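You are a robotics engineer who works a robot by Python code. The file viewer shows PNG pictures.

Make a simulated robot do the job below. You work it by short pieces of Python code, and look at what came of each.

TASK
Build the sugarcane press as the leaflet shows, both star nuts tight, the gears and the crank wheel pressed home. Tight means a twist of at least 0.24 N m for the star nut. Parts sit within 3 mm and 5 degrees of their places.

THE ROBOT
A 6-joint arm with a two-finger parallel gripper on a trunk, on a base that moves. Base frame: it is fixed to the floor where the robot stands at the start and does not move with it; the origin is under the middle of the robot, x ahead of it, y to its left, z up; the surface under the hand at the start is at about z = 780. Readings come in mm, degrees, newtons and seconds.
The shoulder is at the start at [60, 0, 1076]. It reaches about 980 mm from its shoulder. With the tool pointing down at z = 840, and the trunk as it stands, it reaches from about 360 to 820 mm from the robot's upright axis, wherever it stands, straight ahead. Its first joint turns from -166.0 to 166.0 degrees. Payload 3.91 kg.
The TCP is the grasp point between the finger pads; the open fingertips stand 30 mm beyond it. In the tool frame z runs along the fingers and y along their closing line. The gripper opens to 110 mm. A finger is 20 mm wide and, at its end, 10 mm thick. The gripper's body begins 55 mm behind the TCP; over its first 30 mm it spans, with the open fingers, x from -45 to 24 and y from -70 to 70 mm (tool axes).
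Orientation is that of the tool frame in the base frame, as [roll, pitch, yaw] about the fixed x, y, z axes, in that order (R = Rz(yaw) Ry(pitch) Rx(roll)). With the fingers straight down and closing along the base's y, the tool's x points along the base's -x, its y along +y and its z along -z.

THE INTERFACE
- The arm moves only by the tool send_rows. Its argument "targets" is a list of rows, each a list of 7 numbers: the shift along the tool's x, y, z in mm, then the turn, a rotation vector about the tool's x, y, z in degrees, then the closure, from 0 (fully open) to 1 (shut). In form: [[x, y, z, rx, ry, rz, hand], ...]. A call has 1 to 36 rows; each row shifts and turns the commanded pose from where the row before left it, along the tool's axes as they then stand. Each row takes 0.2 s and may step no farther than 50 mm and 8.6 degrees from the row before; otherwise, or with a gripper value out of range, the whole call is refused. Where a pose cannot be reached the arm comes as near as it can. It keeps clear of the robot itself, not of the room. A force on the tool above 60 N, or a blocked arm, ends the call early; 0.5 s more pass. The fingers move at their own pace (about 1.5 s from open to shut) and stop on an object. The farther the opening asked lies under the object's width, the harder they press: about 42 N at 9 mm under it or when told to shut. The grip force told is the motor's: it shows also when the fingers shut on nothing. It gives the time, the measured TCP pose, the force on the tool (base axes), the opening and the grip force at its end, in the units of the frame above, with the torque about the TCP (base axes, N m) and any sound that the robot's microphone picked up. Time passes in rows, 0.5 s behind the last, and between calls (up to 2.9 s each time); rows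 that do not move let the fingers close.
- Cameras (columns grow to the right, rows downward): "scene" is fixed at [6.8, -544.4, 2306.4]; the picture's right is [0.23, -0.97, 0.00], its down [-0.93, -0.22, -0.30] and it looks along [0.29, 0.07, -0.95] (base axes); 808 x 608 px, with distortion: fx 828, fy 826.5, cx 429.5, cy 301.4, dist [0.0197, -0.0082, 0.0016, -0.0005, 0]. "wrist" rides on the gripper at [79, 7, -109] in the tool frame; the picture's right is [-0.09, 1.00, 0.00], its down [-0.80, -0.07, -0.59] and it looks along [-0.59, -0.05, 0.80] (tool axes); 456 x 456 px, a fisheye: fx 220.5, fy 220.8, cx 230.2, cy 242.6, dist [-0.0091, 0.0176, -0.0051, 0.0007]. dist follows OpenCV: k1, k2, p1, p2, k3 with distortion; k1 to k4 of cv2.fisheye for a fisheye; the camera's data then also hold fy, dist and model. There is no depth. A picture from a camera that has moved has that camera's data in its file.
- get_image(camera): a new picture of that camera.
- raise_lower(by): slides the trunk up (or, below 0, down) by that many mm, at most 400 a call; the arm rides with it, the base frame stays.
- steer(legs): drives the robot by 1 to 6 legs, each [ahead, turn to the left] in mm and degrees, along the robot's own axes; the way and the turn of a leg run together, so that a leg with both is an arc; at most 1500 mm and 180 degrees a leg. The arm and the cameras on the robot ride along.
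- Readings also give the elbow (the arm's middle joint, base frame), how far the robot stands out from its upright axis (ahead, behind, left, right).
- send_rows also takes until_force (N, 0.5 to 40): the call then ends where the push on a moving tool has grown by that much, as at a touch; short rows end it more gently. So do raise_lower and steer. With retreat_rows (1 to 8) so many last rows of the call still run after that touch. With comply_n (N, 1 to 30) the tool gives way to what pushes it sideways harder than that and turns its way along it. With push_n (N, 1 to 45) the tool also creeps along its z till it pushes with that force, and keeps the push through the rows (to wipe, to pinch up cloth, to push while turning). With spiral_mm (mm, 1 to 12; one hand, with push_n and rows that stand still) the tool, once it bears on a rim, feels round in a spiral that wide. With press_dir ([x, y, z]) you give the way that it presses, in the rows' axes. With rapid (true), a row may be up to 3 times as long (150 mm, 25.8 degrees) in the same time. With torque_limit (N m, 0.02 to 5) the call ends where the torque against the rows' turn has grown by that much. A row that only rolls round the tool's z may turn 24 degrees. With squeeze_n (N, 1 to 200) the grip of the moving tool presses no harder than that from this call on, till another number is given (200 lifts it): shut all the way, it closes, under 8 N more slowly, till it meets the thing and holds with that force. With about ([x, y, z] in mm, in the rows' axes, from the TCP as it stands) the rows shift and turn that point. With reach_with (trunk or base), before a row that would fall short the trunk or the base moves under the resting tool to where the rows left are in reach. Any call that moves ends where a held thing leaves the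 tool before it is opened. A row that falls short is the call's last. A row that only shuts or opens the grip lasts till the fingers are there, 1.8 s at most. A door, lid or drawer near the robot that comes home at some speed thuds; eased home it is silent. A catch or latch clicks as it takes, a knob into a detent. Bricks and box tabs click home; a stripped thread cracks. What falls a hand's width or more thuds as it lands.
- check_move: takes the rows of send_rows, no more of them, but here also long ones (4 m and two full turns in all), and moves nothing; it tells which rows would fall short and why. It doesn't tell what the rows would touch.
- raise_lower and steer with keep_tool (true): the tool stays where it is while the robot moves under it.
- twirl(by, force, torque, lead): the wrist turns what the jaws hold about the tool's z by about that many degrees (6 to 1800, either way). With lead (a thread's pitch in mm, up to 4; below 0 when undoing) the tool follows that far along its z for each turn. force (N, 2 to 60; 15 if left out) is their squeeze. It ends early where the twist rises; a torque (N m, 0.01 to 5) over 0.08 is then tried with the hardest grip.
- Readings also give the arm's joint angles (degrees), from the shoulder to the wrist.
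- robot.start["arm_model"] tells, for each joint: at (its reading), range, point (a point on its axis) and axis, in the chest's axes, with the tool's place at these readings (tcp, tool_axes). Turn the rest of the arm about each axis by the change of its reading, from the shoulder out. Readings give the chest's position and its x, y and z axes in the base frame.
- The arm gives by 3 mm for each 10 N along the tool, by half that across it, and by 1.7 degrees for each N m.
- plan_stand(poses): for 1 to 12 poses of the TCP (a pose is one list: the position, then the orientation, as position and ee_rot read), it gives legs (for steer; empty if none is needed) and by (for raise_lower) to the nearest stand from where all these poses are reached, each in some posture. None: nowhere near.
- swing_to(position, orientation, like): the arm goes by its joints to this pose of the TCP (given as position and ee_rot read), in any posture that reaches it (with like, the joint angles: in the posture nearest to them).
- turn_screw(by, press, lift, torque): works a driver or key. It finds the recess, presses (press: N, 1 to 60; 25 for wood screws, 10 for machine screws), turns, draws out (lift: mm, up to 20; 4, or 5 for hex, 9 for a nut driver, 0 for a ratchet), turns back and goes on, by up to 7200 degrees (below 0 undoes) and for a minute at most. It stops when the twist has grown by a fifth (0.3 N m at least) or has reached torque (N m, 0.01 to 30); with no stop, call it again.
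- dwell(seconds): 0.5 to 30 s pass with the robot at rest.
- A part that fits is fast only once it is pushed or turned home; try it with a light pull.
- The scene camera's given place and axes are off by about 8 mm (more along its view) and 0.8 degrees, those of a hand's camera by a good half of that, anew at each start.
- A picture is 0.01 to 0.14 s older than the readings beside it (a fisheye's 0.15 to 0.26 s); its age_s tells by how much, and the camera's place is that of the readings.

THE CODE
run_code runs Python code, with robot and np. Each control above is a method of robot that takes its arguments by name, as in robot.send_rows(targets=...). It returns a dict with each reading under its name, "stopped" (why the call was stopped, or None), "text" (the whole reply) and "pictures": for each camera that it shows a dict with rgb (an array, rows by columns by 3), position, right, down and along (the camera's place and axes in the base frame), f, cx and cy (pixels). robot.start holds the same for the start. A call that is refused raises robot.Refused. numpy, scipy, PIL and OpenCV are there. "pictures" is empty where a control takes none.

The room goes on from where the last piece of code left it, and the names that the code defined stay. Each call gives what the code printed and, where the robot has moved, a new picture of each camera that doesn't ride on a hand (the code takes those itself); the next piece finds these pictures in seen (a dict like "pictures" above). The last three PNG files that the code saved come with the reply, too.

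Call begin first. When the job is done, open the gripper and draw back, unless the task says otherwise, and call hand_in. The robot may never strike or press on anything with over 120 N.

Request:
begin()

```text
The code runs in /workdir/runs/start0.
clock: 0.0
position: [491.3, 78.1, 1080.2]
ee_rot: [-180.0, -0.1, -180.0]
ft_force: [0.2, 0.0, 0.0]
wrist_torque: [0.0, -0.03, 0.0]
finger_gap: 110.0
gripper_force: 0.1
joint angles: [-10.3, 10.7, 0.0, 113.4, 0.0, 55.9, 10.3]
elbow: [167.6, 19.6, 1461.0]
trunk travel left (down, up): [-501.0, 109.0]
robot x, y, heading: [2.3, -0.9, -0.3]
stands out: [542.0, 260.0, 263.0, 263.0]
chest position: [0.8, 0.2, 1076.2]
chest axes: [[1.0, 0.0001, -0.0001], [-0.0001, 1.0, 0.0], [0.0001, 0.0, 1.0]]
at 0 s; pictures: scene
```

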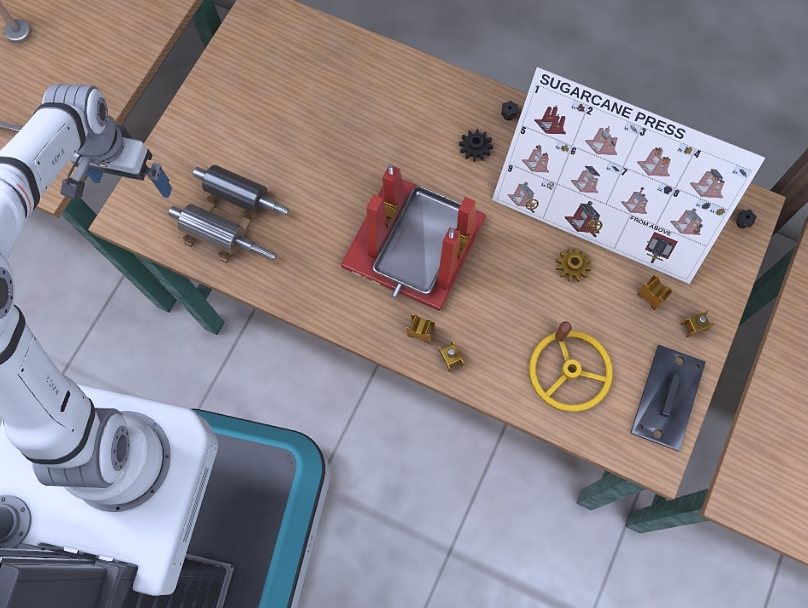

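```python
from PIL import Image
import cv2
s=robot.start
for k,v in s.items():
    if k!='pictures': print(k,v)
for k,v in s['pictures'].items():
    print(k,{a:(b if a!='rgb' else b.shape) for a,b in v.items()})
im=s['pictures']['scene']['rgb']
Image.fromarray(im[50:300,480:780]).resize((1500,1250),Image.LANCZOS).save('a.png')
r=robot.get_image(camera='wrist')
print(r.keys())
w=r['pictures']['wrist']
print({a:(b if a!='rgb' else b.shape) for a,b in w.items()})
Image.fromarray(w['rgb']).resize((912,912),Image.LANCZOS).save('b.png')
```

```text
stopped None
text clock: 0.0
position: [491.3, 78.1, 1080.2]
ee_rot: [-180.0, -0.1, -180.0]
ft_force: [0.2, 0.0, 0.0]
wrist_torque: [0.0, -0.03, 0.0]
finger_gap: 110.0
gripper_force: 0.1
joint angles: [-10.3, 10.7, 0.0, 113.4, 0.0, 55.9, 10.3]
elbow: [167.6, 19.6, 1461.0]
trunk travel left (down, up): [-501.0, 109.0]
robot x, y, heading: [2.3, -0.9, -0.3]
stands out: [542.0, 260.0, 263.0, 263.0]
chest position: [0.8, 0.2, 1076.2]
chest axes: [[1.0, 0.0001, -0.0001], [-0.0001, 1.0, 0.0], [0.0001, 0.0, 1.0]]
clock 0.0
position [491.3, 78.1, 1080.2]
ee_rot [-180.0, -0.1, -180.0]
ft_force [0.2, 0.0, 0.0]
wrist_torque [0.0, -0.03, 0.0]
finger_gap 110.0
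gripper_force 0.1
joint angles [-10.3, 10.7, 0.0, 113.4, 0.0, 55.9, 10.3]
elbow [167.6, 19.6, 1461.0]
trunk travel left (down, up) [-501.0, 109.0]
robot x, y, heading [2.3, -0.9, -0.3]
stands out [542.0, 260.0, 263.0, 263.0]
chest position [0.8, 0.2, 1076.2]
chest axes [[1.0, 0.0001, -0.0001], [-0.0001, 1.0, 0.0], [0.0001, 0.0, 1.0]]
arm_model {'at': [-10.3, 10.73, 0.0, 113.38, -0.02, 55.87, 10.32], 'range': [[-164.0, 164.0], [-84.0, 118.0], [0.0, 0.0], [2.0, 147.0], [-164.0, 164.0], [-115.0, 115.0], [-172.0, 172.0]], 'point': [[59.9, 0.0, -159.8], [59.9, 0.0, 0.2], [81.9, 4.0, 118.1], [169.7, 19.9, 386.1], [287.0, 41.2, 351.0], [492.0, 78.5, 209.9], [492.0, 78.5, 139.9]], 'axis': [[0.0001, 0.0, -1.0], [-0.1788, 0.9839, 0.0], [0.0, 0.0, 0.0], [-0.1788, 0.9839, 0.0], [0.8146, 0.1481, -0.5608], [-0.179, 0.9838, -0.0003], [0.0003, -0.0003, -1.0]], 'slides': [False, False, False, False, False, False, False], 'tcp': [492.0, 78.4, 4.9], 'tool_axes': [[-1.0, 0.0001, -0.0003], [0.0001, 1.0, -0.0003], [0.0003, -0.0003, -1.0]]}
scene {'position': array([   6.8, -544.4, 2306.4]), 'right': array([ 0.2342, -0.9722,  0.    ]), 'down': array([-0.927 , -0.2233, -0.3012]), 'along': array([ 0.2929,  0.0705, -0.9536]), 'f': 828.0, 'cx': 429.5, 'cy': 301.4, 'fy': 826.5, 'dist': array([ 0.0197, -0.0082,  0.0016, -0.0005,  0.    ]), 'model': 'radial', 'age_s': 0.123, 'rgb': (608, 808, 3)}
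wrist {'position': array([ 413.1,   85.9, 1189.4]), 'right': array([ 8.660e-02,  9.962e-01, -3.000e-04]), 'down': array([ 0.801 , -0.0695,  0.5945]), 'along': array([ 0.5922, -0.0517, -0.8041]), 'f': 220.5, 'cx': 230.2, 'cy': 242.6, 'fy': 220.8, 'dist': array([-0.0091,  0.0176, -0.0051,  0.0007]), 'model': 'fisheye', 'age_s': 0.222, 'rgb': (456, 456, 3)}
dict_keys(['stopped', 'text', 'taken', 'pictures'])
{'position': array([ 413.1,   85.9, 1189.4]), 'right': array([ 8.660e-02,  9.962e-01, -3.000e-04]), 'down': array([ 0.801 , -0.0695,  0.5945]), 'along': array([ 0.5922, -0.0517, -0.8041]), 'f': 220.5, 'cx': 230.2, 'cy': 242.6, 'fy': 220.8, 'dist': array([-0.0091,  0.0176, -0.0051,  0.0007]), 'model': 'fisheye', 'age_s': 0.222, 'rgb': (456, 456, 3)}
at 0 s; pictures: a.png, b.png
```

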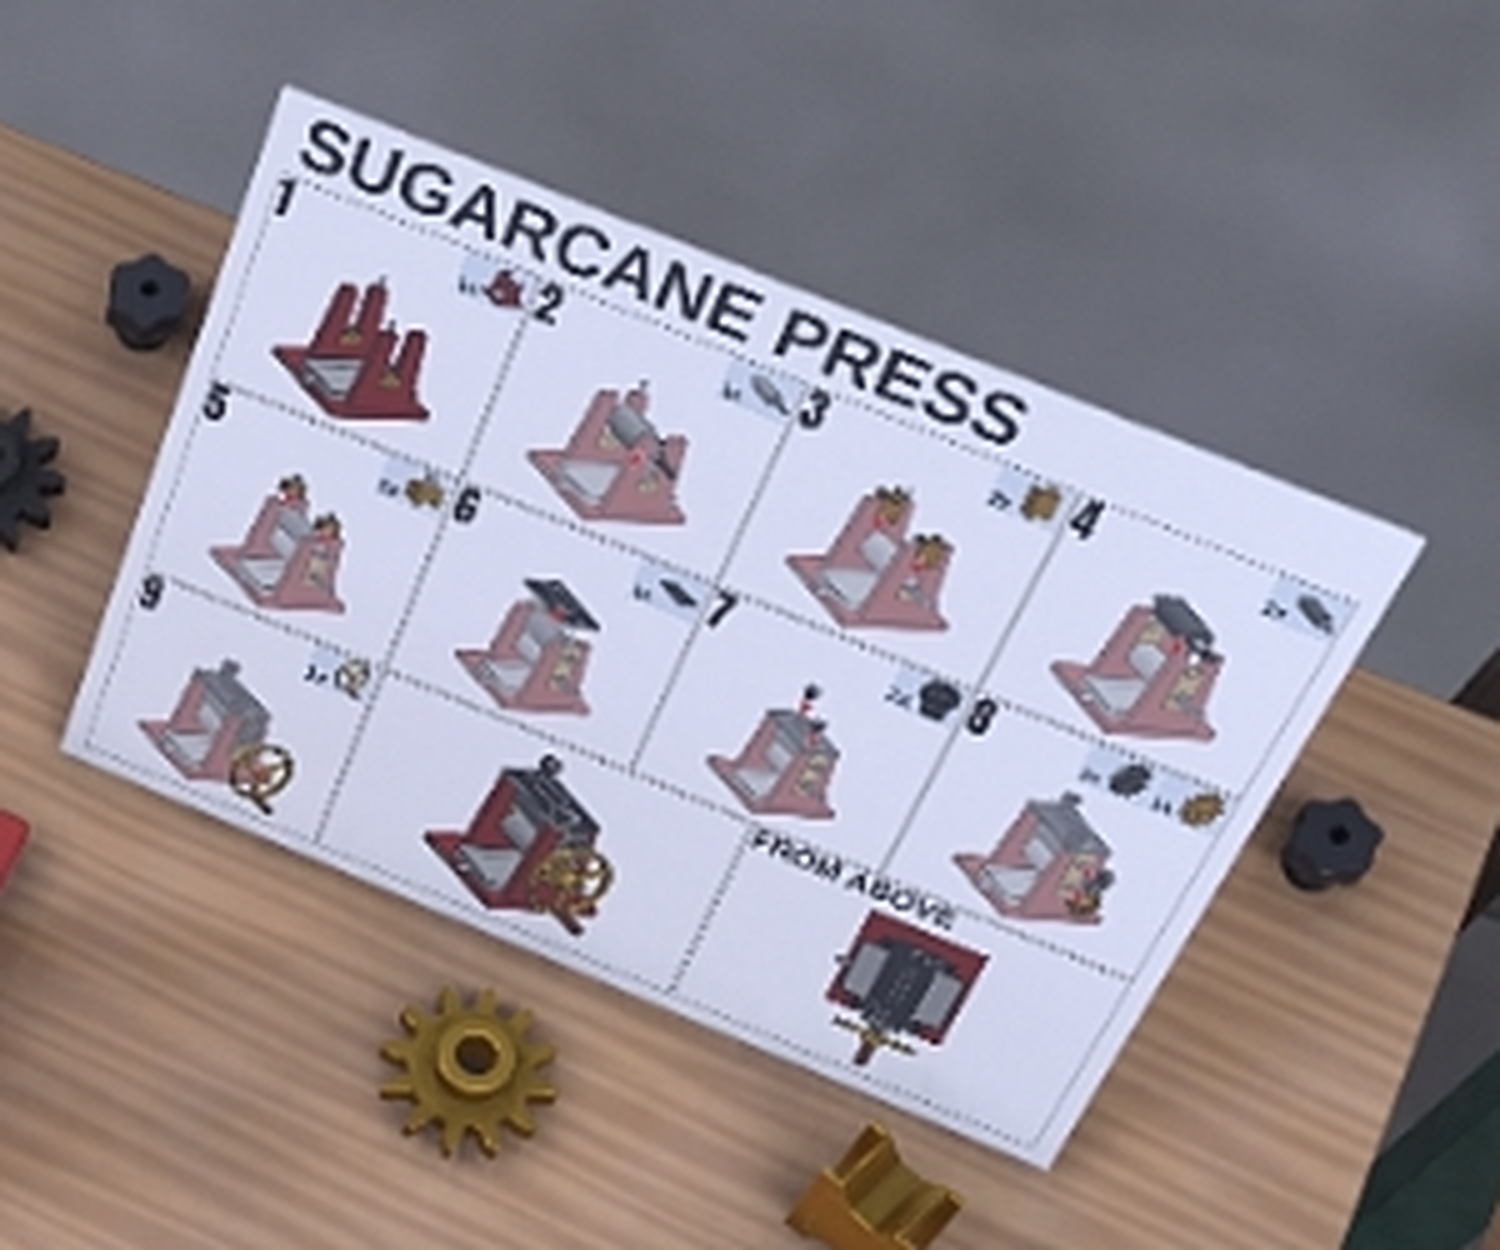

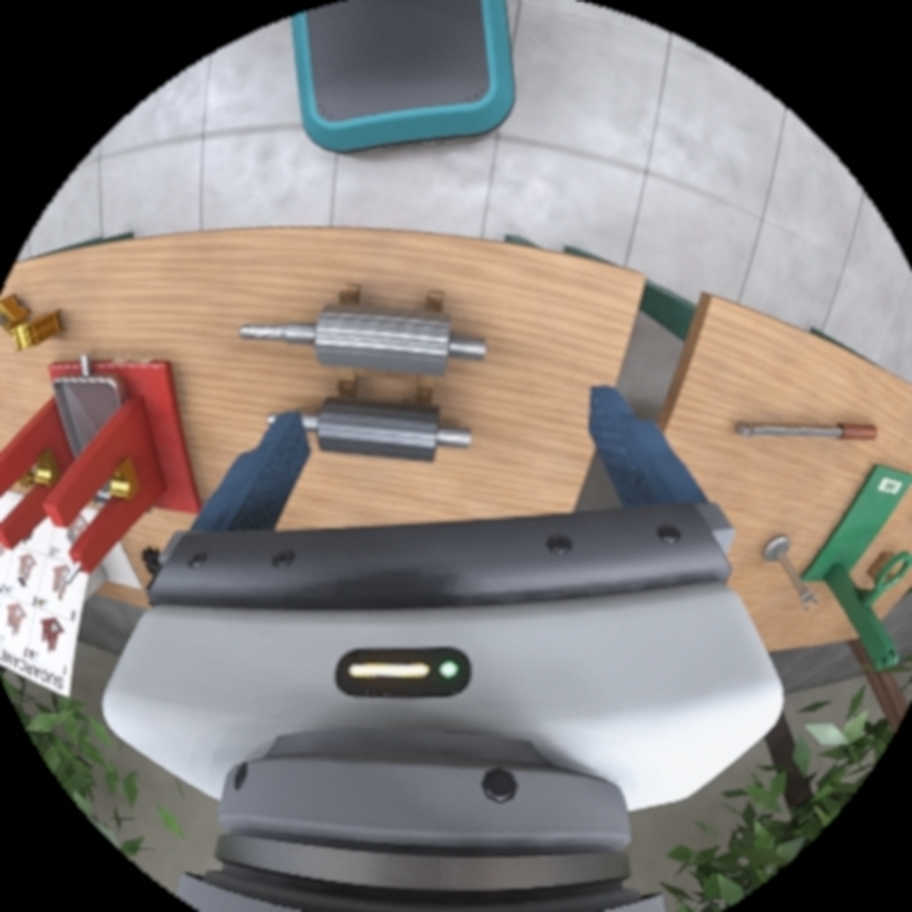

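```python
import numpy as np, cv2, time
from PIL import Image, ImageDraw
from scipy.spatial.transform import Rotation as Rot
np.set_printoptions(precision=2,suppress=True,linewidth=150)
def Kof(c): return np.array([[c['f'],0,c['cx']],[0,c['fy'],c['cy']],[0,0,1.]])
def Rof(c): return np.array([c['right'],c['down'],c['along']]).T
def rays(c,px):
    px=np.array(px,float).reshape(-1,1,2)
    if c['model']=='fisheye':
        p=px.reshape(-1,2); x=(p[:,0]-c['cx'])/c['f']; y=(p[:,1]-c['cy'])/c['fy']
        td=np.hypot(x,y); t=td.copy(); k=c['dist']
        for i in range(12):
            f=t*(1+k[0]*t**2+k[1]*t**4+k[2]*t**6+k[3]*t**8)-td
            t-=f/(1+3*k[0]*t**2+5*k[1]*t**4+7*k[2]*t**6+9*k[3]*t**8)
        s=np.sin(t)/np.maximum(td,1e-9)
        d=np.stack([x*s,y*s,np.cos(t)],1)
    else:
        u=cv2.undistortPoints(px,Kof(c),np.array(c['dist'])).reshape(-1,2)
        d=np.c_[u,np.ones(len(u))]; d/=np.linalg.norm(d,axis=1)[:,None]
    return d@Rof(c).T
def onz(c,px,z):
    d=rays(c,px); p=np.array(c['position'])
    t=(z-p[2])/d[:,2]
    return p+d*t[:,None]
def proj(c,P):
    P=np.array(P,float).reshape(-1,3); q=(P-c['position'])@Rof(c)
    if c['model']=='fisheye':
        r=np.hypot(q[:,0],q[:,1]); t=np.arctan2(r,q[:,2]); k=c['dist']
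        td=t*(1+k[0]*t**2+k[1]*t**4+k[2]*t**6+k[3]*t**8)
        s=td/np.maximum(r,1e-9)
        return np.stack([c['cx']+c['f']*q[:,0]*s,c['cy']+c['fy']*q[:,1]*s],1)
    else:
        x=q[:,0]/q[:,2]; y=q[:,1]/q[:,2]; r2=x*x+y*y; k=c['dist']
        m=1+k[0]*r2+k[1]*r2**2+k[4]*r2**3
        xd=x*m+2*k[2]*x*y+k[3]*(r2+2*x*x); yd=y*m+k[2]*(r2+2*y*y)+2*k[3]*x*y
        return np.stack([c['cx']+c['f']*xd,c['cy']+c['fy']*yd],1)
sc0=robot.start['pictures']['scene']
pts={'roller long':(207,228),'roller long tip':(275,257),'roller short':(232,187),'base c1':(342,265),'base c2':(441,309),'base c3':(487,214),'blkA':(421,328),'blkB':(452,357),'blkC':(655,292),'blkD':(698,323),'gearK':(476,145),'gearY':(574,264),'nut1':(510,110),'nut2':(746,218),'wheel':(571,369),'plate':(668,397),'leafBL':(492,200),'leafBR':(690,283),'tableFL':(90,230),'tableFR':(673,498),'tableBR':(785,195)}
for k,v in pts.items(): print(k,onz(sc0,v,790 if 'table' not in k else 780)[0])
Image.fromarray(sc0['rgb'][140:400,310:530]).resize((1100,1300),Image.LANCZOS).save('a.png')
Image.fromarray(sc0['rgb'][230:470,510:760]).resize((1250,1200),Image.LANCZOS).save('b.png')
```

```text
roller long [517.89  30.1  790.  ]
roller long tip [ 490.56 -117.74  790.  ]
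roller short [614.37   9.28 790.  ]
base c1 [ 505.09 -249.22  790.  ]
base c2 [ 462.86 -457.28  790.  ]
base c3 [ 676.75 -500.65  790.  ]
blkA [ 417.14 -429.02  790.  ]
blkB [ 375.72 -499.13  790.  ]
blkC [ 592.94 -849.95  790.  ]
blkD [ 550.48 -938.8   790.  ]
gearK [ 821.19 -446.05  790.  ]
gearY [ 612.98 -688.    790.  ]
nut1 [ 916.72 -496.88  790.  ]
nut2 [  788.35 -1000.79   790.  ]
wheel [ 405.49 -720.76  790.  ]
plate [ 395.54 -904.65  790.  ]
leafBL [ 708.81 -503.86  790.  ]
leafBR [ 626.97 -912.69  790.  ]
tableFL [463.09 257.01 780.  ]
tableFR [ 218.22 -942.76  780.  ]
tableBR [  861.91 -1073.51   780.  ]
at 0 s; pictures: a.png, b.png
```

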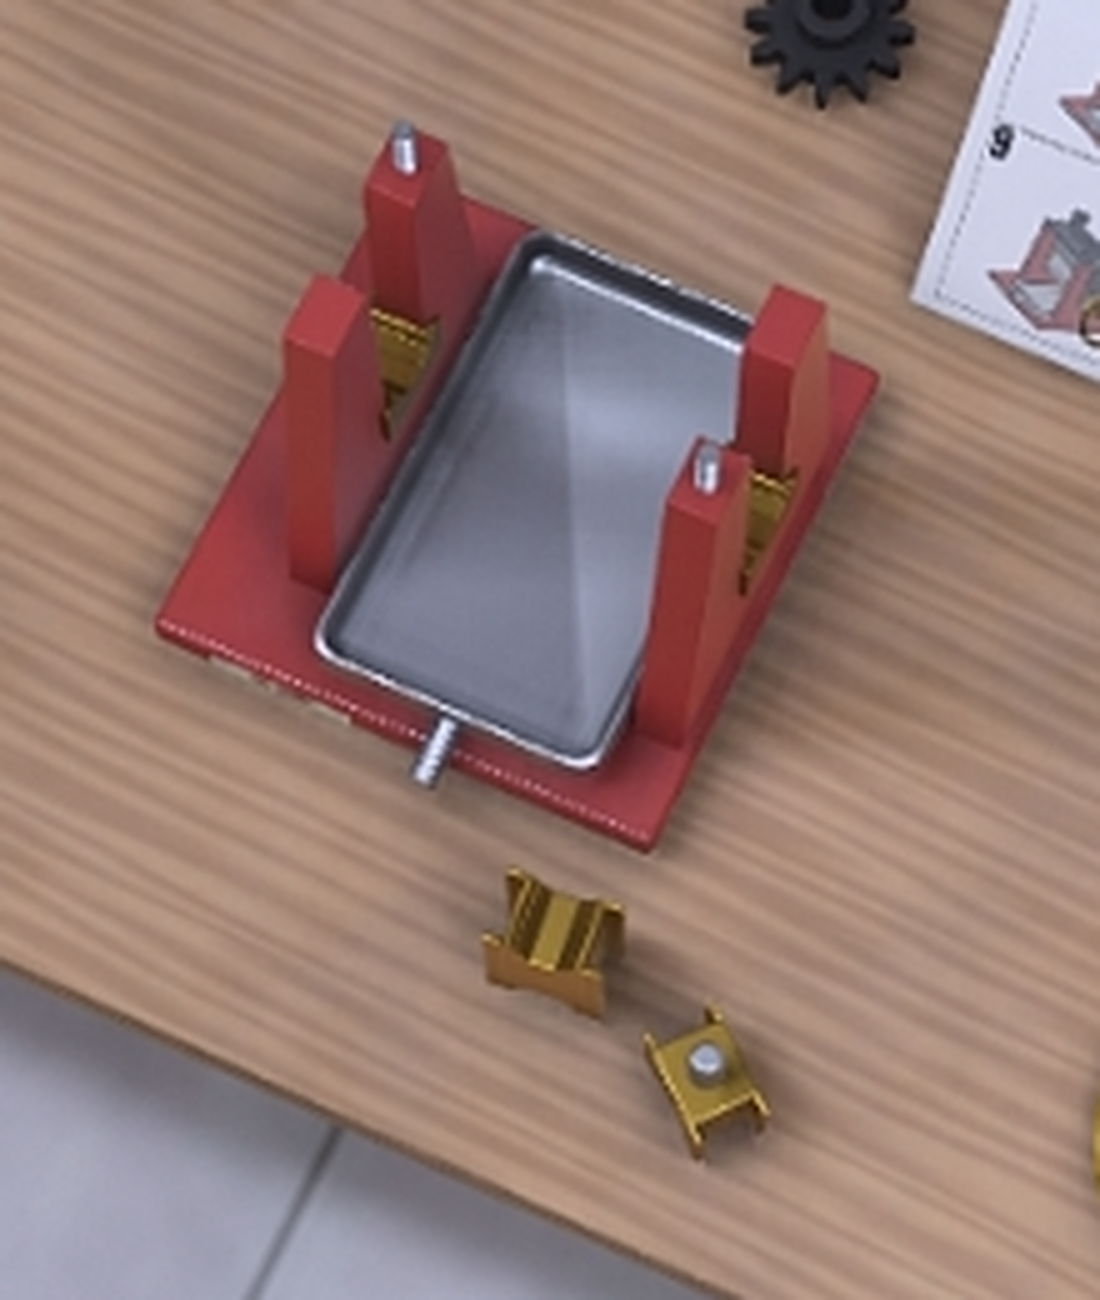

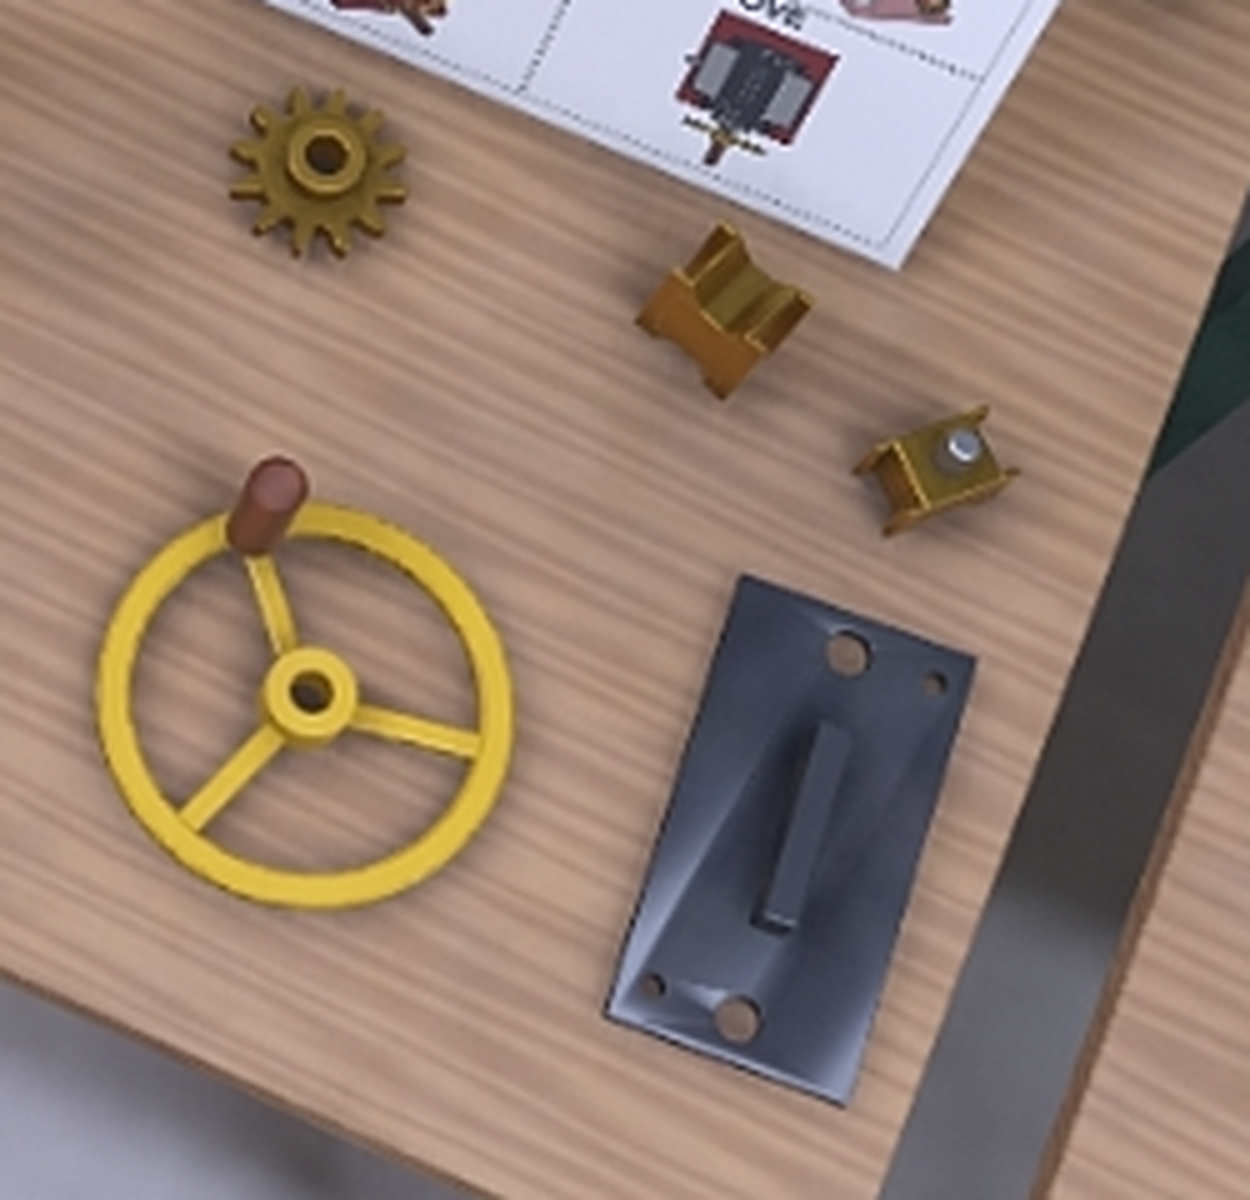

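```python
print('base front',onz(sc0,[(322,450),(300,600),(200,410)],300))
print('base front',onz(sc0,[(322,450),(300,600),(200,410)],200))
print('chest',onz(sc0,[(212,430),(170,592),(100,392)],900))
print('legs',onz(sc0,[(585,500),(635,525),(215,330),(165,305)],0))
w0=robot.start['pictures']['wrist']
print(onz(w0,[(160,72),(250,62),(205,72)],300))
print(onz(sc0,[(537,67),(764,158)],950))
r=robot.dwell(seconds=0.5); print(r['text'])
r=robot.dwell(seconds=0.5); print(r['text'])
print(r.keys())
```

```text
base front [[ 198.41 -232.93  300.  ]
 [-138.43 -276.92  300.  ]
 [ 222.56   82.    300.  ]]
base front [[ 207.96 -217.4   200.  ]
 [-145.67 -263.59  200.  ]
 [ 233.32  113.22  200.  ]]
chest [[ 130.25 -135.87  900.  ]
 [-131.29 -151.97  900.  ]
 [ 148.09   70.82  900.  ]]
legs [[  264.69  -915.85     0.  ]
 [  232.02 -1057.68     0.  ]
 [  486.31   207.39     0.  ]
 [  524.64   371.98     0.  ]]
[[ 247.72 -166.19  300.  ]
 [ 255.56  172.21  300.  ]
 [ 281.04    3.79  300.  ]]
[[ 922.52 -532.46  950.  ]
 [ 831.45 -969.72  950.  ]]
clock: 0.5
position: [491.4, 78.1, 1080.1]
ee_rot: [-180.0, -0.1, -180.0]
ft_force: [-1.1, 0.5, 0.3]
mean force: [-0.22, -0.21, 0.0]
wrist_torque: [-0.01, -0.02, 0.0]
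finger_gap: 110.0
gripper_force: 0.2
joint angles: [-10.3, 10.7, 0.0, 113.4, 0.0, 55.9, 10.3]
elbow: [167.6, 19.6, 1461.0]
trunk travel left (down, up): [-501.0, 109.0]
robot x, y, heading: [2.3, -0.9, -0.3]
stands out: [543.0, 260.0, 263.0, 263.0]
chest position: [0.8, 0.2, 1076.2]
chest axes: [[1.0, 0.0001, -0.0001], [-0.0001, 1.0, 0.0], [0.0001, 0.0, 1.0]]
clock: 1.0
position: [491.3, 78.1, 1080.2]
ee_rot: [-180.0, -0.1, -180.0]
ft_force: [0.4, -1.0, -0.1]
mean force: [0.26, -0.07, -0.22]
wrist_torque: [0.01, -0.01, 0.01]
finger_gap: 110.0
gripper_force: 0.1
joint angles: [-10.3, 10.7, 0.0, 113.4, 0.0, 55.9, 10.3]
elbow: [167.6, 19.6, 1461.0]
trunk travel left (down, up): [-501.0, 109.0]
robot x, y, heading: [2.3, -0.9, -0.3]
stands out: [542.0, 260.0, 263.0, 263.0]
chest position: [0.8, 0.2, 1076.2]
chest axes: [[1.0, 0.0001, -0.0001], [-0.0001, 1.0, 0.0], [0.0001, 0.0, 1.0]]
dict_keys(['stopped', 'text', 'clock', 'position', 'ee_rot', 'ft_force', 'mean force', 'wrist_torque', 'finger_gap', 'gripper_force', 'joint angles', 'elbow', 'trunk travel left (down, up)', 'robot x, y, heading', 'stands out', 'chest position', 'chest axes', 'pictures'])
at 1 s; pictures: scene
```

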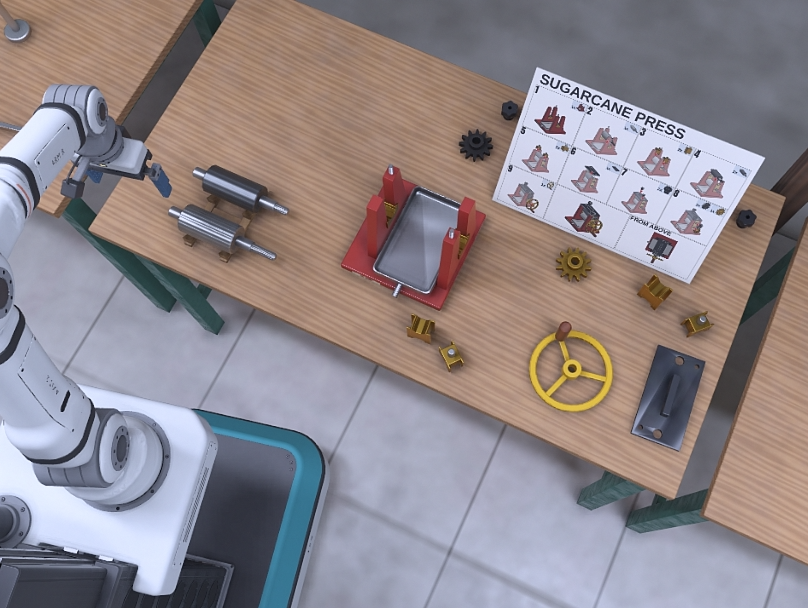

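```python
A=np.radians(-11.5)
U=np.array([np.cos(A),np.sin(A),0]); V=np.array([-np.sin(A),np.cos(A),0]); Z=np.array([0,0,1.])
def W(u,v,z): return U*u+V*v+Z*z
def T(p): 
    p=np.array(p,float); return np.stack([p@U,p@V,p@Z],-1)
last={'r':r}
G={'g':0.0}
def upd(r):
    if 'position' in r: last['r']=r
    return r
def pose():
    r=last['r']; return np.array(r['position'],float), Rot.from_euler('xyz',r['ee_rot'],degrees=True).as_matrix()
def eul(R): return Rot.from_matrix(R).as_euler('xyz',degrees=True)
def brief(r=None):
    r=r or last['r']
    print('t',r['clock'],'stop',r['stopped'],'| uvz',T(r['position']),'rot',r['ee_rot'],'F(uvz)',T(r.get('mean force',r['ft_force'])),'Tq',T(r['wrist_torque']),'gap',r['finger_gap'],r['gripper_force'],'q',r['joint angles'])
    ex=[l for l in r['text'].split('\n') if l.split(':')[0] not in ('clock','position','ee_rot','ft_force','mean force','wrist_torque','finger_gap','gripper_force','joint angles','elbow','trunk travel left (down, up)','robot x, y, heading','stands out','chest position','chest axes')]
    if ex: print('   >>',' | '.join(ex))
def mkrows(p0,R0,p1,R1,g,step=35,astep=7):
    dR=Rot.from_matrix(R0.T@R1).as_rotvec()
    n=int(max(1,np.ceil(np.linalg.norm(p1-p0)/step),np.ceil(np.degrees(np.linalg.norm(dR))/astep)))
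    rows=[];R=R0.copy()
    for i in range(n):
        d=R.T@((p1-p0)/n)
        rows.append([*map(float,d),*map(float,np.degrees(dR/n)),float(g)])
        R=R@Rot.from_rotvec(dR/n).as_matrix()
    return rows
def send(rows,**kw):
    for i in range(0,len(rows),36):
        r=upd(robot.send_rows(targets=rows[i:i+36],**kw))
        if r['stopped']: break
    return r
def move(p=None,R=None,g=None,step=35,astep=7,fix=0,quiet=False,**kw):
    if g is not None: G['g']=g
    p0,R0=pose()
    p=p0 if p is None else np.array(p,float); R=R0 if R is None else R
    r=send(mkrows(p0,R0,p,R,G['g'],step,astep),**kw)
    for k in range(fix):
        if r['stopped']: break
        p0,R0=pose()
        if np.linalg.norm(p-p0)<0.25 and np.degrees(Rot.from_matrix(R0.T@R).magnitude())<0.15: break
        r=send(mkrows(p0,R0,p,R,G['g'],step,astep),**kw)
    if not quiet or r['stopped']: brief(r)
    return r
def rel(d,**kw):
    p0,R0=pose(); return move(p0+W(*d),R0,**kw)
def grip(g,n=1,**kw):
    G['g']=g; r=send([[0,0,0,0,0,0,float(g)]]*n,**kw); brief(r); return r
def gapg(mm): return float(np.clip(1-mm/110,0,1))
def chk(p,R):
    p0,R0=pose(); dR=np.degrees(Rot.from_matrix(R0.T@R).as_rotvec())
    r=robot.check_move(targets=[[*map(float,R0.T@(np.array(p)-p0)),*map(float,dR),G['g']]]); print(r['text']); return r
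def Rz(a): return Rot.from_euler('z',a,degrees=True).as_matrix()
def Rax(ax,a): return Rot.from_rotvec(np.array(ax,float)/np.linalg.norm(ax)*np.radians(a)).as_matrix()
def Rdown(yaw=0): # yaw relative to the table; 0: closing along V, camera on the robot's side
    return Rz(yaw)@np.array([-U,V,-Z]).T
def tri_h(c,top,bot,zb):
    b=onz(c,bot,zb)[0]; d=rays(c,top)[0]; t=((b-c['position'])[:2]@d[:2])/(d[:2]@d[:2]); return c['position']+t*d,b
print(tri_h(sc0,(310+335/5,140+355/5),(310+335/5,140+590/5),792))
rel((0,0,50))
r=upd(robot.steer(legs=[[0,-90],[408,0],[0,78.5]])); print(r['text'])
```

```text
(array([ 539.6 , -324.57, 1013.74]), array([ 534.44, -312.07,  792.  ]))
t 1.9 stop None | uvz [ 466.71  173.84 1128.9 ] rot [-180.0, -0.1, -180.0] F(uvz) [0.21 0.45 0.9 ] Tq [-0.01 -0.02  0.  ] gap 110.0 0.1 q [-10.2, 7.8, 0.0, 109.0, 0.0, 63.2, 10.2]
   >> joints allow a turn about the tool's z of: [160.0, -180.0]
clock: 13.1
position: [467.9, -454.6, 1130.1]
ee_rot: [180.0, 0.0, 166.8]
ft_force: [-0.9, 0.4, -0.4]
wrist_torque: [-0.02, 0.01, 0.02]
finger_gap: 110.0
gripper_force: 0.1
joint angles: [-10.2, 7.8, 0.0, 109.0, 0.1, 63.2, 10.2]
elbow: [123.2, -436.7, 1467.2]
trunk travel left (down, up): [-501.0, 109.0]
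robot x, y, heading: [-31.5, -418.1, -13.3]
stands out: [540.0, 260.0, 263.0, 263.0]
chest position: [-28.2, -418.2, 1077.1]
chest axes: [[0.9731, -0.2302, 0.0001], [0.2302, 0.9731, -0.0001], [-0.0001, 0.0002, 1.0]]
at 13 s; pictures: scene
```

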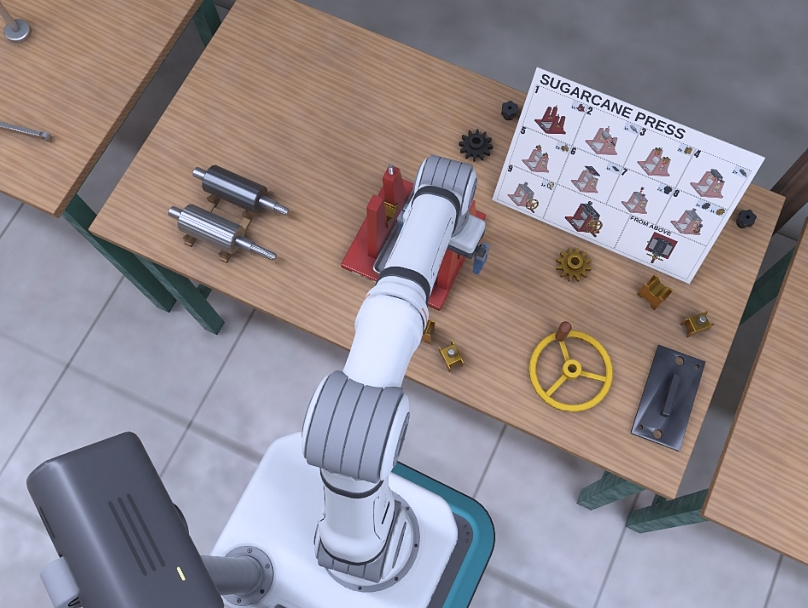

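```python
S={}
def snap(name,wait=True):
    if wait: upd(robot.dwell(seconds=0.5))
    c=robot.get_image(camera='wrist')['pictures']['wrist']
    c=dict(c); c['tp'],c['tR']=pose(); c['gap']=last['r']['finger_gap']; c['q']=last['r']['joint angles']; S[name]=c; return c
def save(c,fn,box=None,k=2,marks=None):
    im=c['rgb']; x0,y0,x1,y1=box or (0,0,im.shape[1],im.shape[0])
    o=cv2.resize(im[y0:y1,x0:x1],None,fx=k,fy=k,interpolation=cv2.INTER_CUBIC)
    if marks is not None:
        for m in np.array(marks).reshape(-1,2):
            cv2.circle(o,(int((m[0]-x0+.5)*k),int((m[1]-y0+.5)*k)),2,(0,255,0),-1)
    Image.fromarray(o).save(fn)
def plane(c,o,ex,ey,wx,wy,res):
    xs=np.arange(wx[0],wx[1],res); ys=np.arange(wy[0],wy[1],res)
    X,Y=np.meshgrid(xs,ys); P=o+X[...,None]*ex+Y[...,None]*ey
    px=proj(c,P.reshape(-1,3)).reshape(*X.shape,2).astype(np.float32)
    return cv2.remap(c['rgb'],px[...,0],px[...,1],cv2.INTER_CUBIC)
c=snap('p0'); save(c,'a.png')
# leaflet: rectangle
BL,BR=onz(sc0,[(492,200),(690,283)],782)
e=(BR-BL)/np.linalg.norm(BR-BL)
for px,B in (((537,67),BL),((764,158),BR)):
    d=rays(sc0,px)[0]; t=((B-sc0['position'])@e)/(d@e); print(T(B),T(sc0['position']+t*d))
```

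```text
[ 798.62 -351.48  782.  ] [ 949.51 -351.01 1041.91]
[ 799.93 -770.62  782.  ] [ 957.27 -770.12 1027.21]
at 14 s; pictures: scene, a.png
```

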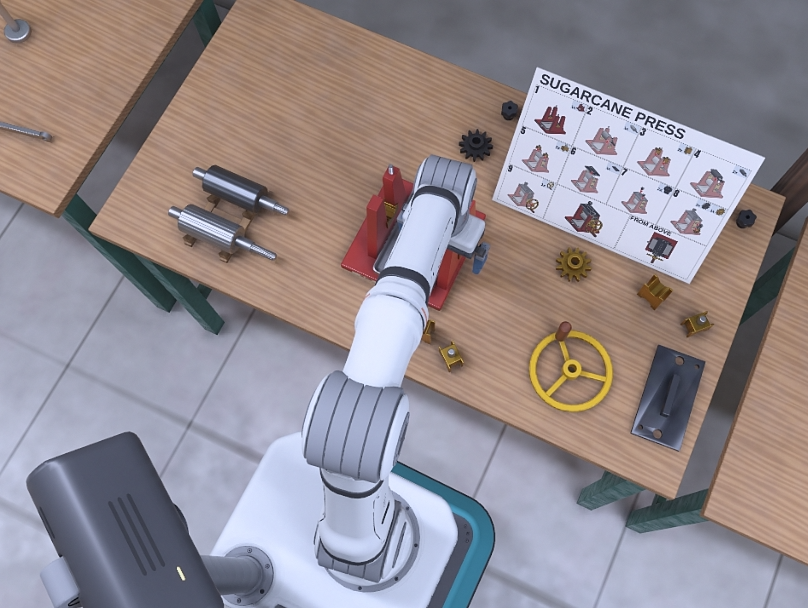

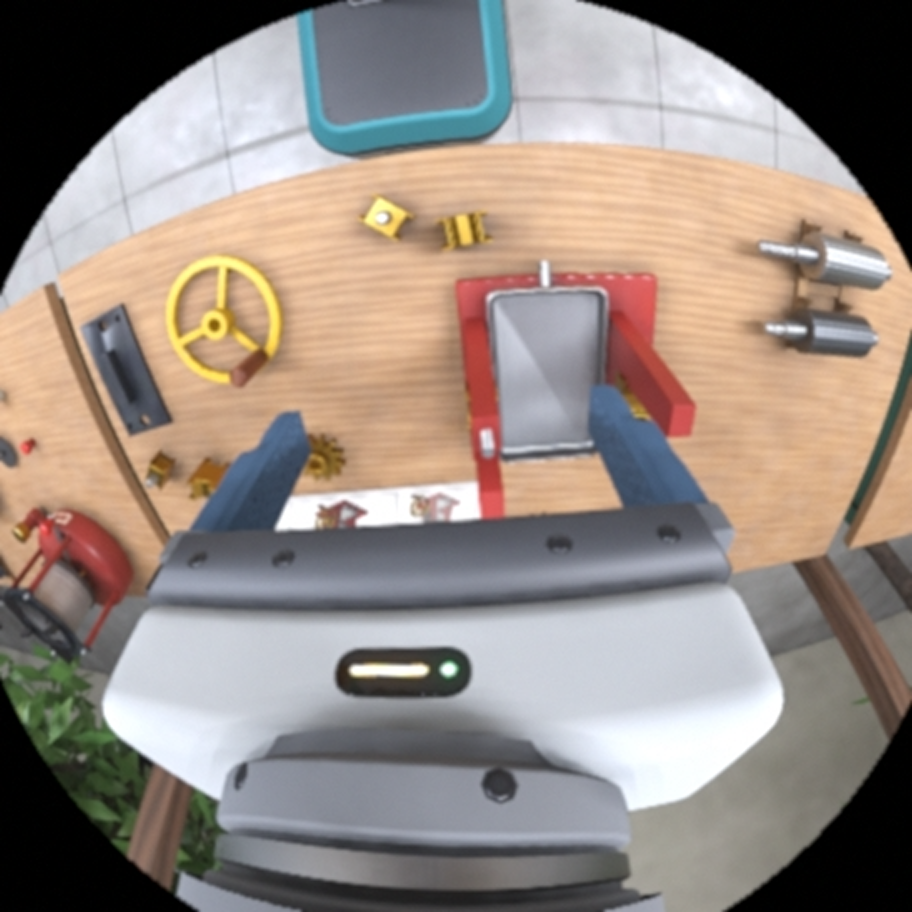

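```python
CAM=np.array([79,7,-109.])
TL=W(953,-351,1035); lex=-V; ley=W(-0.52,0,-0.854); ln=W(-0.854,0,0.52)
def Rpitch(a,yaw=0): # tool z leans away from the robot by a
    return Rz(yaw)@Rax(V,-a)@Rdown()
Rl=Rpitch(59); print(T(Rl[:,2]))
def campose(cp,R): return cp-R@CAM
cp=TL+lex*120+ley*110+ln*185
print(T(campose(cp,Rl)))
move(W(600,-500,1130),Rdown())
chk(campose(cp,Rl),Rl)
move(W(680,-480,1130),Rl)
move(campose(cp,Rl),Rl)
c=snap('L1'); save(c,'a.png')
Image.fromarray(plane(c,TL,lex,ley,(-10,300),(-10,250),0.22)).save('b.png')
```

```text
[ 0.86 -0.   -0.52]
[ 871.93 -478.   1048.84]
t 15.1 stop None | uvz [ 599.63 -498.56 1130.8 ] rot [179.8, 0.0, 168.4] F(uvz) [ 0.8   0.06 -0.6 ] Tq [-0.01 -0.01  0.  ] gap 110.0 0.0 q [7.9, 14.8, 0.0, 99.4, 0.2, 65.8, -9.5]
   >> joints allow a turn about the tool's z of: [180.0, -160.0]
every row is in reach
t 18.0 stop None | uvz [ 676.58 -483.01 1128.2 ] rot [-180.0, 56.9, 168.8] F(uvz) [-0.55  0.19 -0.2 ] Tq [ 0.    0.   -0.03] gap 110.0 0.1 q [7.9, 9.0, 0.0, 124.2, 138.5, 12.6, -144.8]
   >> joints allow a turn about the tool's z of: [320.0, -30.0]
t 19.9 stop None | uvz [ 874.41 -479.8  1048.9 ] rot [-179.6, 59.0, 168.6] F(uvz) [-0.08 -0.12 -0.3 ] Tq [-0.03 -0.03 -0.01] gap 110.0 0.1 q [4.1, 38.7, 0.0, 91.5, 152.1, 10.2, -155.6]
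   >> joints allow a turn about the tool's z of: [330.0, -20.0]
at 20 s; pictures: scene, a.png, b.png
```

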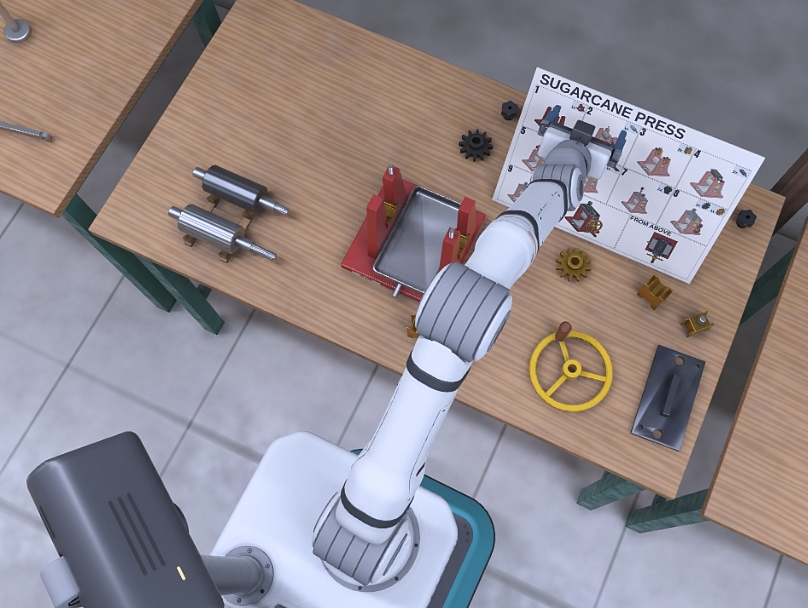

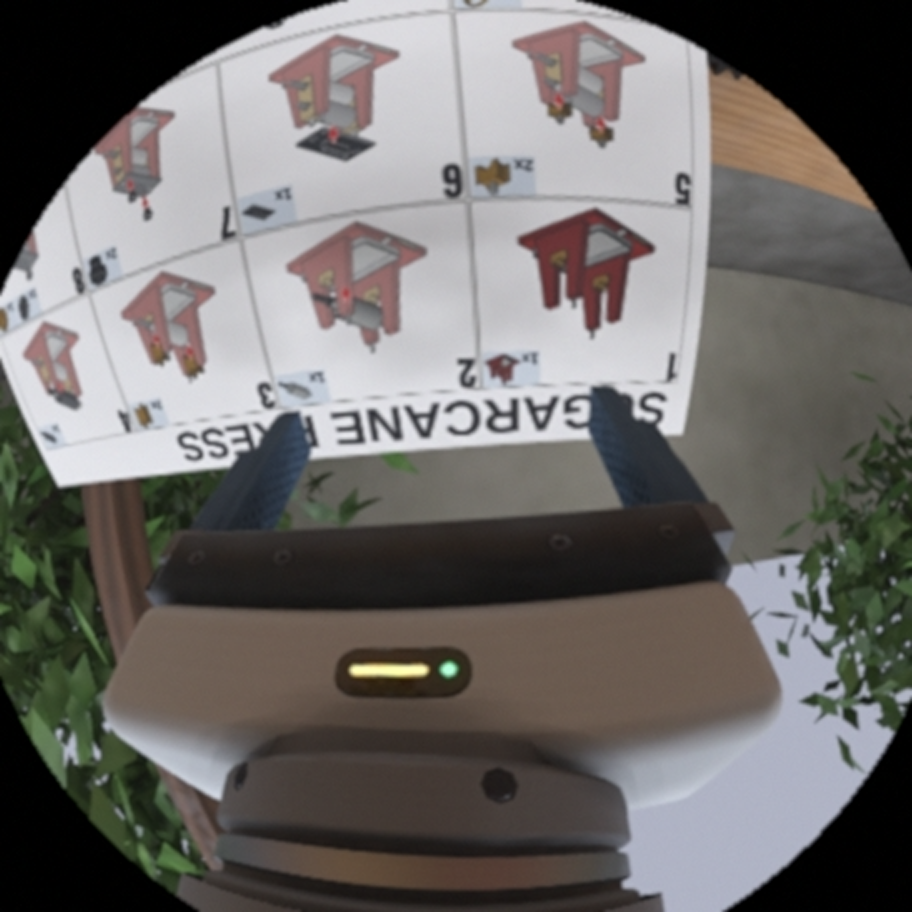

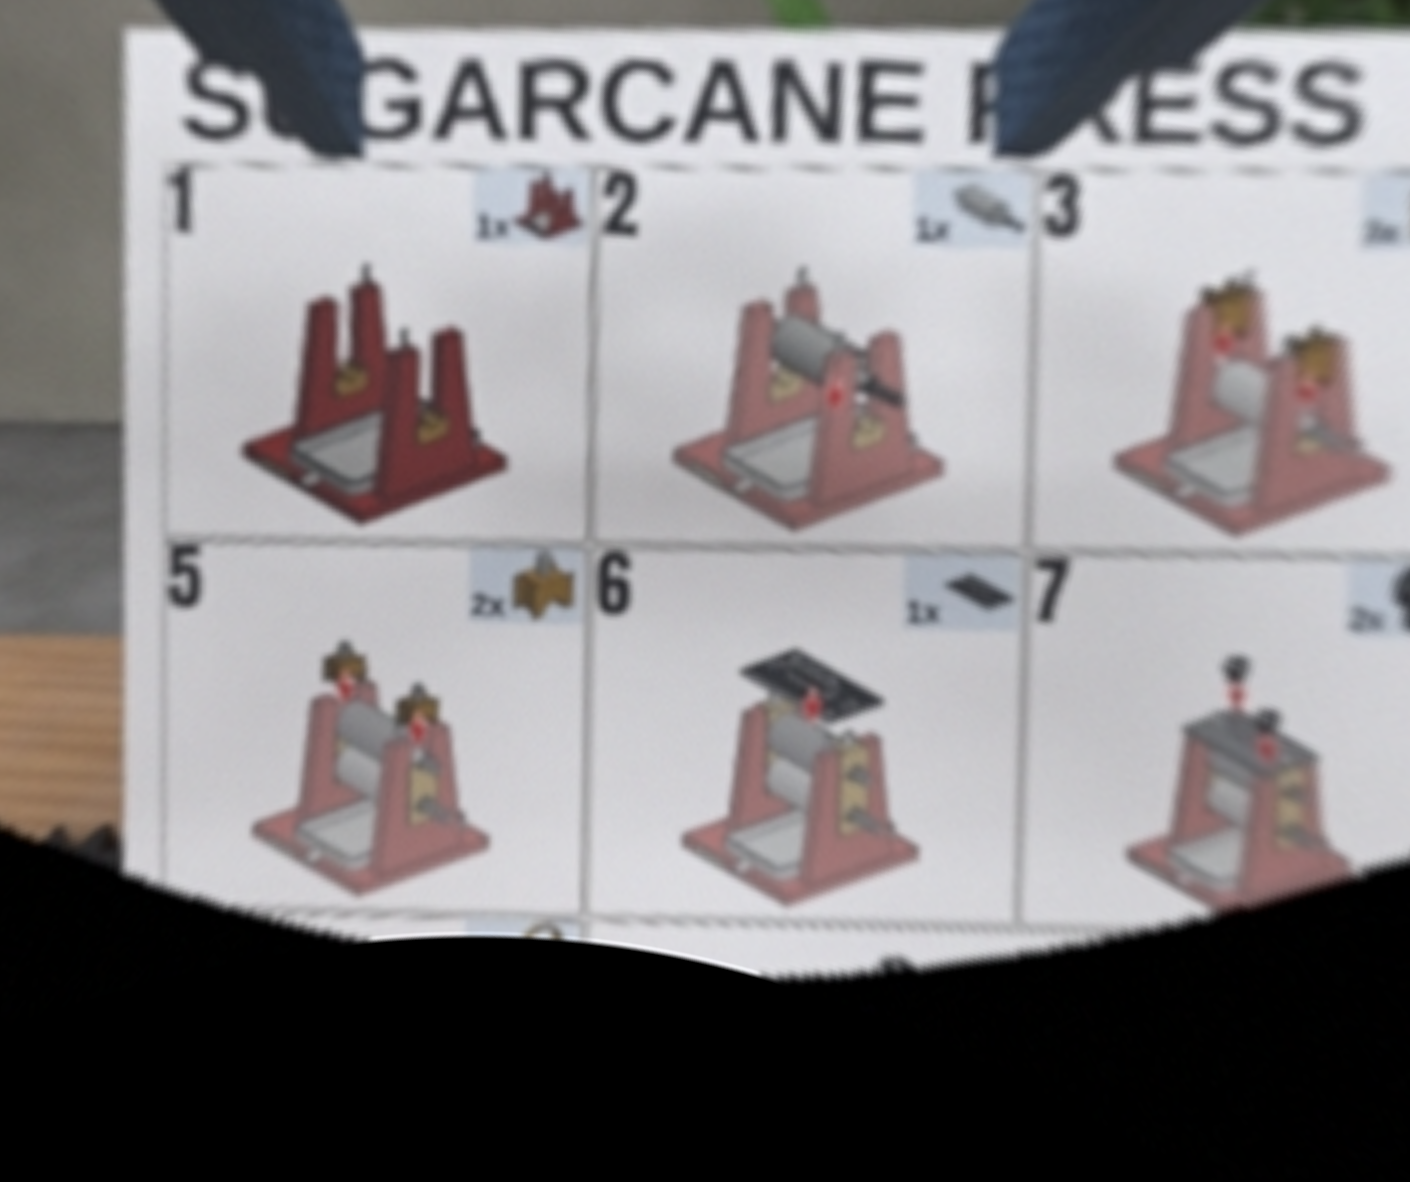

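```python
am=robot.start['arm_model']; IDX=[0,1,3,4,5,6]
AQ=np.array(am['at'])[IDX]; AP=np.array(am['point'])[IDX]; AA=np.array(am['axis'])[IDX]; AA/=np.linalg.norm(AA,axis=1)[:,None]; RNG=np.array(am['range'])[IDX]
def chest():
    r=last['r']; return np.array(r['chest position']),np.array(r['chest axes']).T
def fk(q,ch=None):
    cp,cR=ch or chest()
    R=cR.copy(); t=cp.copy(); pts=[];axs=[]
    for i in range(6):
        pts.append(R@AP[i]+t); axs.append(R@AA[i])
        Ri=Rot.from_rotvec(AA[i]*np.radians(q[i]-AQ[i])).as_matrix()
        t=t+R@(AP[i]-Ri@AP[i]); R=R@Ri
    return R@np.array(am['tcp'])+t, R@np.array(am['tool_axes']).T, np.array(pts),np.array(axs)
def ik(p,R,q0,ch=None,it=60):
    q=np.array(q0,float)
    for k in range(it):
        p0,R0,pts,axs=fk(q,ch)
        e=np.r_[p-p0,300*Rot.from_matrix(R@R0.T).as_rotvec()]
        if np.linalg.norm(e)<0.05: break
        J=np.array([np.r_[np.cross(axs[i],p0-pts[i]),300*axs[i]] for i in range(6)]).T
        dq=np.degrees(np.linalg.solve(J.T@J+4*np.eye(6),J.T@e)); m=np.abs(dq).max()
        q+=dq*min(1,15/m)
    return q,np.linalg.norm(e)
def qnow(): return np.array(last['r']['joint angles'])[IDX]
def q7(q): return [float(x) for x in (q[0],q[1],0,q[2],q[3],q[4],q[5])]
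def sim(way,q0=None,ch=None,verbose=True):
    q=qnow() if q0 is None else np.array(q0,float); p0,R0=fk(q,ch)[:2]; ok=True
    for p1,R1 in way:
        dR=Rot.from_matrix(R0.T@R1).as_rotvec(); n=int(max(2,np.linalg.norm(p1-p0)/20,np.degrees(np.linalg.norm(dR))/4)); Q=[];E=0
        for i in range(1,n+1):
            q,e=ik(p0+(p1-p0)*i/n,R0@Rot.from_rotvec(dR*i/n).as_matrix(),q,ch); Q.append(q); E=max(E,e)
        Q=np.array(Q); bad=(Q.min(0)<RNG[:,0]+1)|(Q.max(0)>RNG[:,1]-1)
        if bad.any() or E>1: ok=False
        if verbose: print(T(p1),'q',q.round(0),'min|q5|',np.abs(Q[:,4]).min().round(0),'err',round(E,1),'LIMIT %s'%np.where(bad)[0] if bad.any() else '')
        p0,R0=p1,R1
    return ok,q
print(fk(qnow())[0],pose()[0])
way=[(campose(TL+lex*x+ley*y+ln*160,Rl),Rl) for x,y in ((240,95),(330,100),(330,185),(320,245),(200,245),(130,245))]
sim(way)
```

```text
[ 762.18 -643.68 1050.15] [ 761.4 -644.2 1048.4]
[ 901.08 -598.   1048.65] q [  15.   45.   80.  100.   14. -109.] min|q5| 11.0 err 0.0 
[ 898.48 -688.   1044.38] q [ 22.  49.  72.  84.  21. -97.] min|q5| 16.0 err 0.0 
[ 854.28 -688.    971.79] q [  24.   50.   84.  113.   24. -129.] min|q5| 21.0 err 0.0 
[ 823.08 -678.    920.55] q [  24.   51.   91.  128.   29. -146.] min|q5| 25.0 err 0.0 
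[ 823.08 -558.    920.55] q [  13.   48.  100.  153.   29. -164.] min|q5| 29.0 err 0.0 
[ 823.08 -488.    920.55] q [   6.   46.  103.  167.   29. -172.] min|q5| 29.0 err 0.0 LIMIT [3 5]
at 20 s; pictures: none, as the robot has not moved
```

```python
for i,(p,R) in enumerate(way[:5]):
    move(p,R); snap('L%d'%(i+2))
Image.fromarray(plane(S['L3'],TL,lex,ley,(215,410),(20,125),0.14)).save('a.png')
Image.fromarray(plane(S['L4'],TL,lex,ley,(215,410),(105,210),0.14)).save('b.png')
Image.fromarray(np.vstack([plane(S['L6'],TL,lex,ley,(10,270),(190,290),0.17),plane(S['L5'],TL,lex,ley,(160,420),(190,290),0.17)])).save('c.png')
```

```text
t 21.7 stop None | uvz [ 900.41 -597.07 1048.7 ] rot [-179.6, 59.0, 168.7] F(uvz) [0.19 0.55 0.2 ] Tq [ 0.02  0.01 -0.01] gap 110.0 0.0 q [14.6, 44.9, 0.0, 79.5, 99.9, 14.0, -108.8]
   >> joints allow a turn about the tool's z of: [280.0, -60.0]
t 23.3 stop None | uvz [ 898.34 -686.69 1044.5 ] rot [179.3, 59.1, 167.8] F(uvz) [0.18 0.14 0.4 ] Tq [ 0.02  0.01 -0.03] gap 110.0 0.0 q [22.2, 49.4, 0.0, 71.5, 83.9, 20.8, -96.1]
   >> joints allow a turn about the tool's z of: [270.0, -70.0]
t 24.9 stop None | uvz [ 854.24 -689.64  971.  ] rot [-179.4, 59.0, 169.4] F(uvz) [ 0.63 -0.08  0.1 ] Tq [-0.01 -0.02  0.02] gap 110.0 0.0 q [24.0, 50.1, 0.0, 83.4, 112.6, 24.1, -129.0]
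   >> joints allow a turn about the tool's z of: [300.0, -40.0]
t 26.2 stop None | uvz [ 821.94 -676.82  919.8 ] rot [179.5, 59.4, 168.1] F(uvz) [-0.26  0.25  0.4 ] Tq [ 0.   -0.02  0.01] gap 110.0 0.1 q [24.4, 51.4, 0.0, 91.1, 128.3, 29.0, -145.9]
   >> joints allow a turn about the tool's z of: [320.0, -20.0]
t 28.1 stop None | uvz [ 825.82 -558.47  920.9 ] rot [180.0, 58.7, 168.5] F(uvz) [0.37 0.69 0.  ] Tq [ 0.03 -0.01  0.01] gap 110.0 0.1 q [13.0, 47.6, 0.0, 99.7, 152.4, 27.9, -163.0]
   >> joints allow a turn about the tool's z of: [330.0, -10.0]
at 29 s; pictures: scene, a.png, b.png, c.png
```

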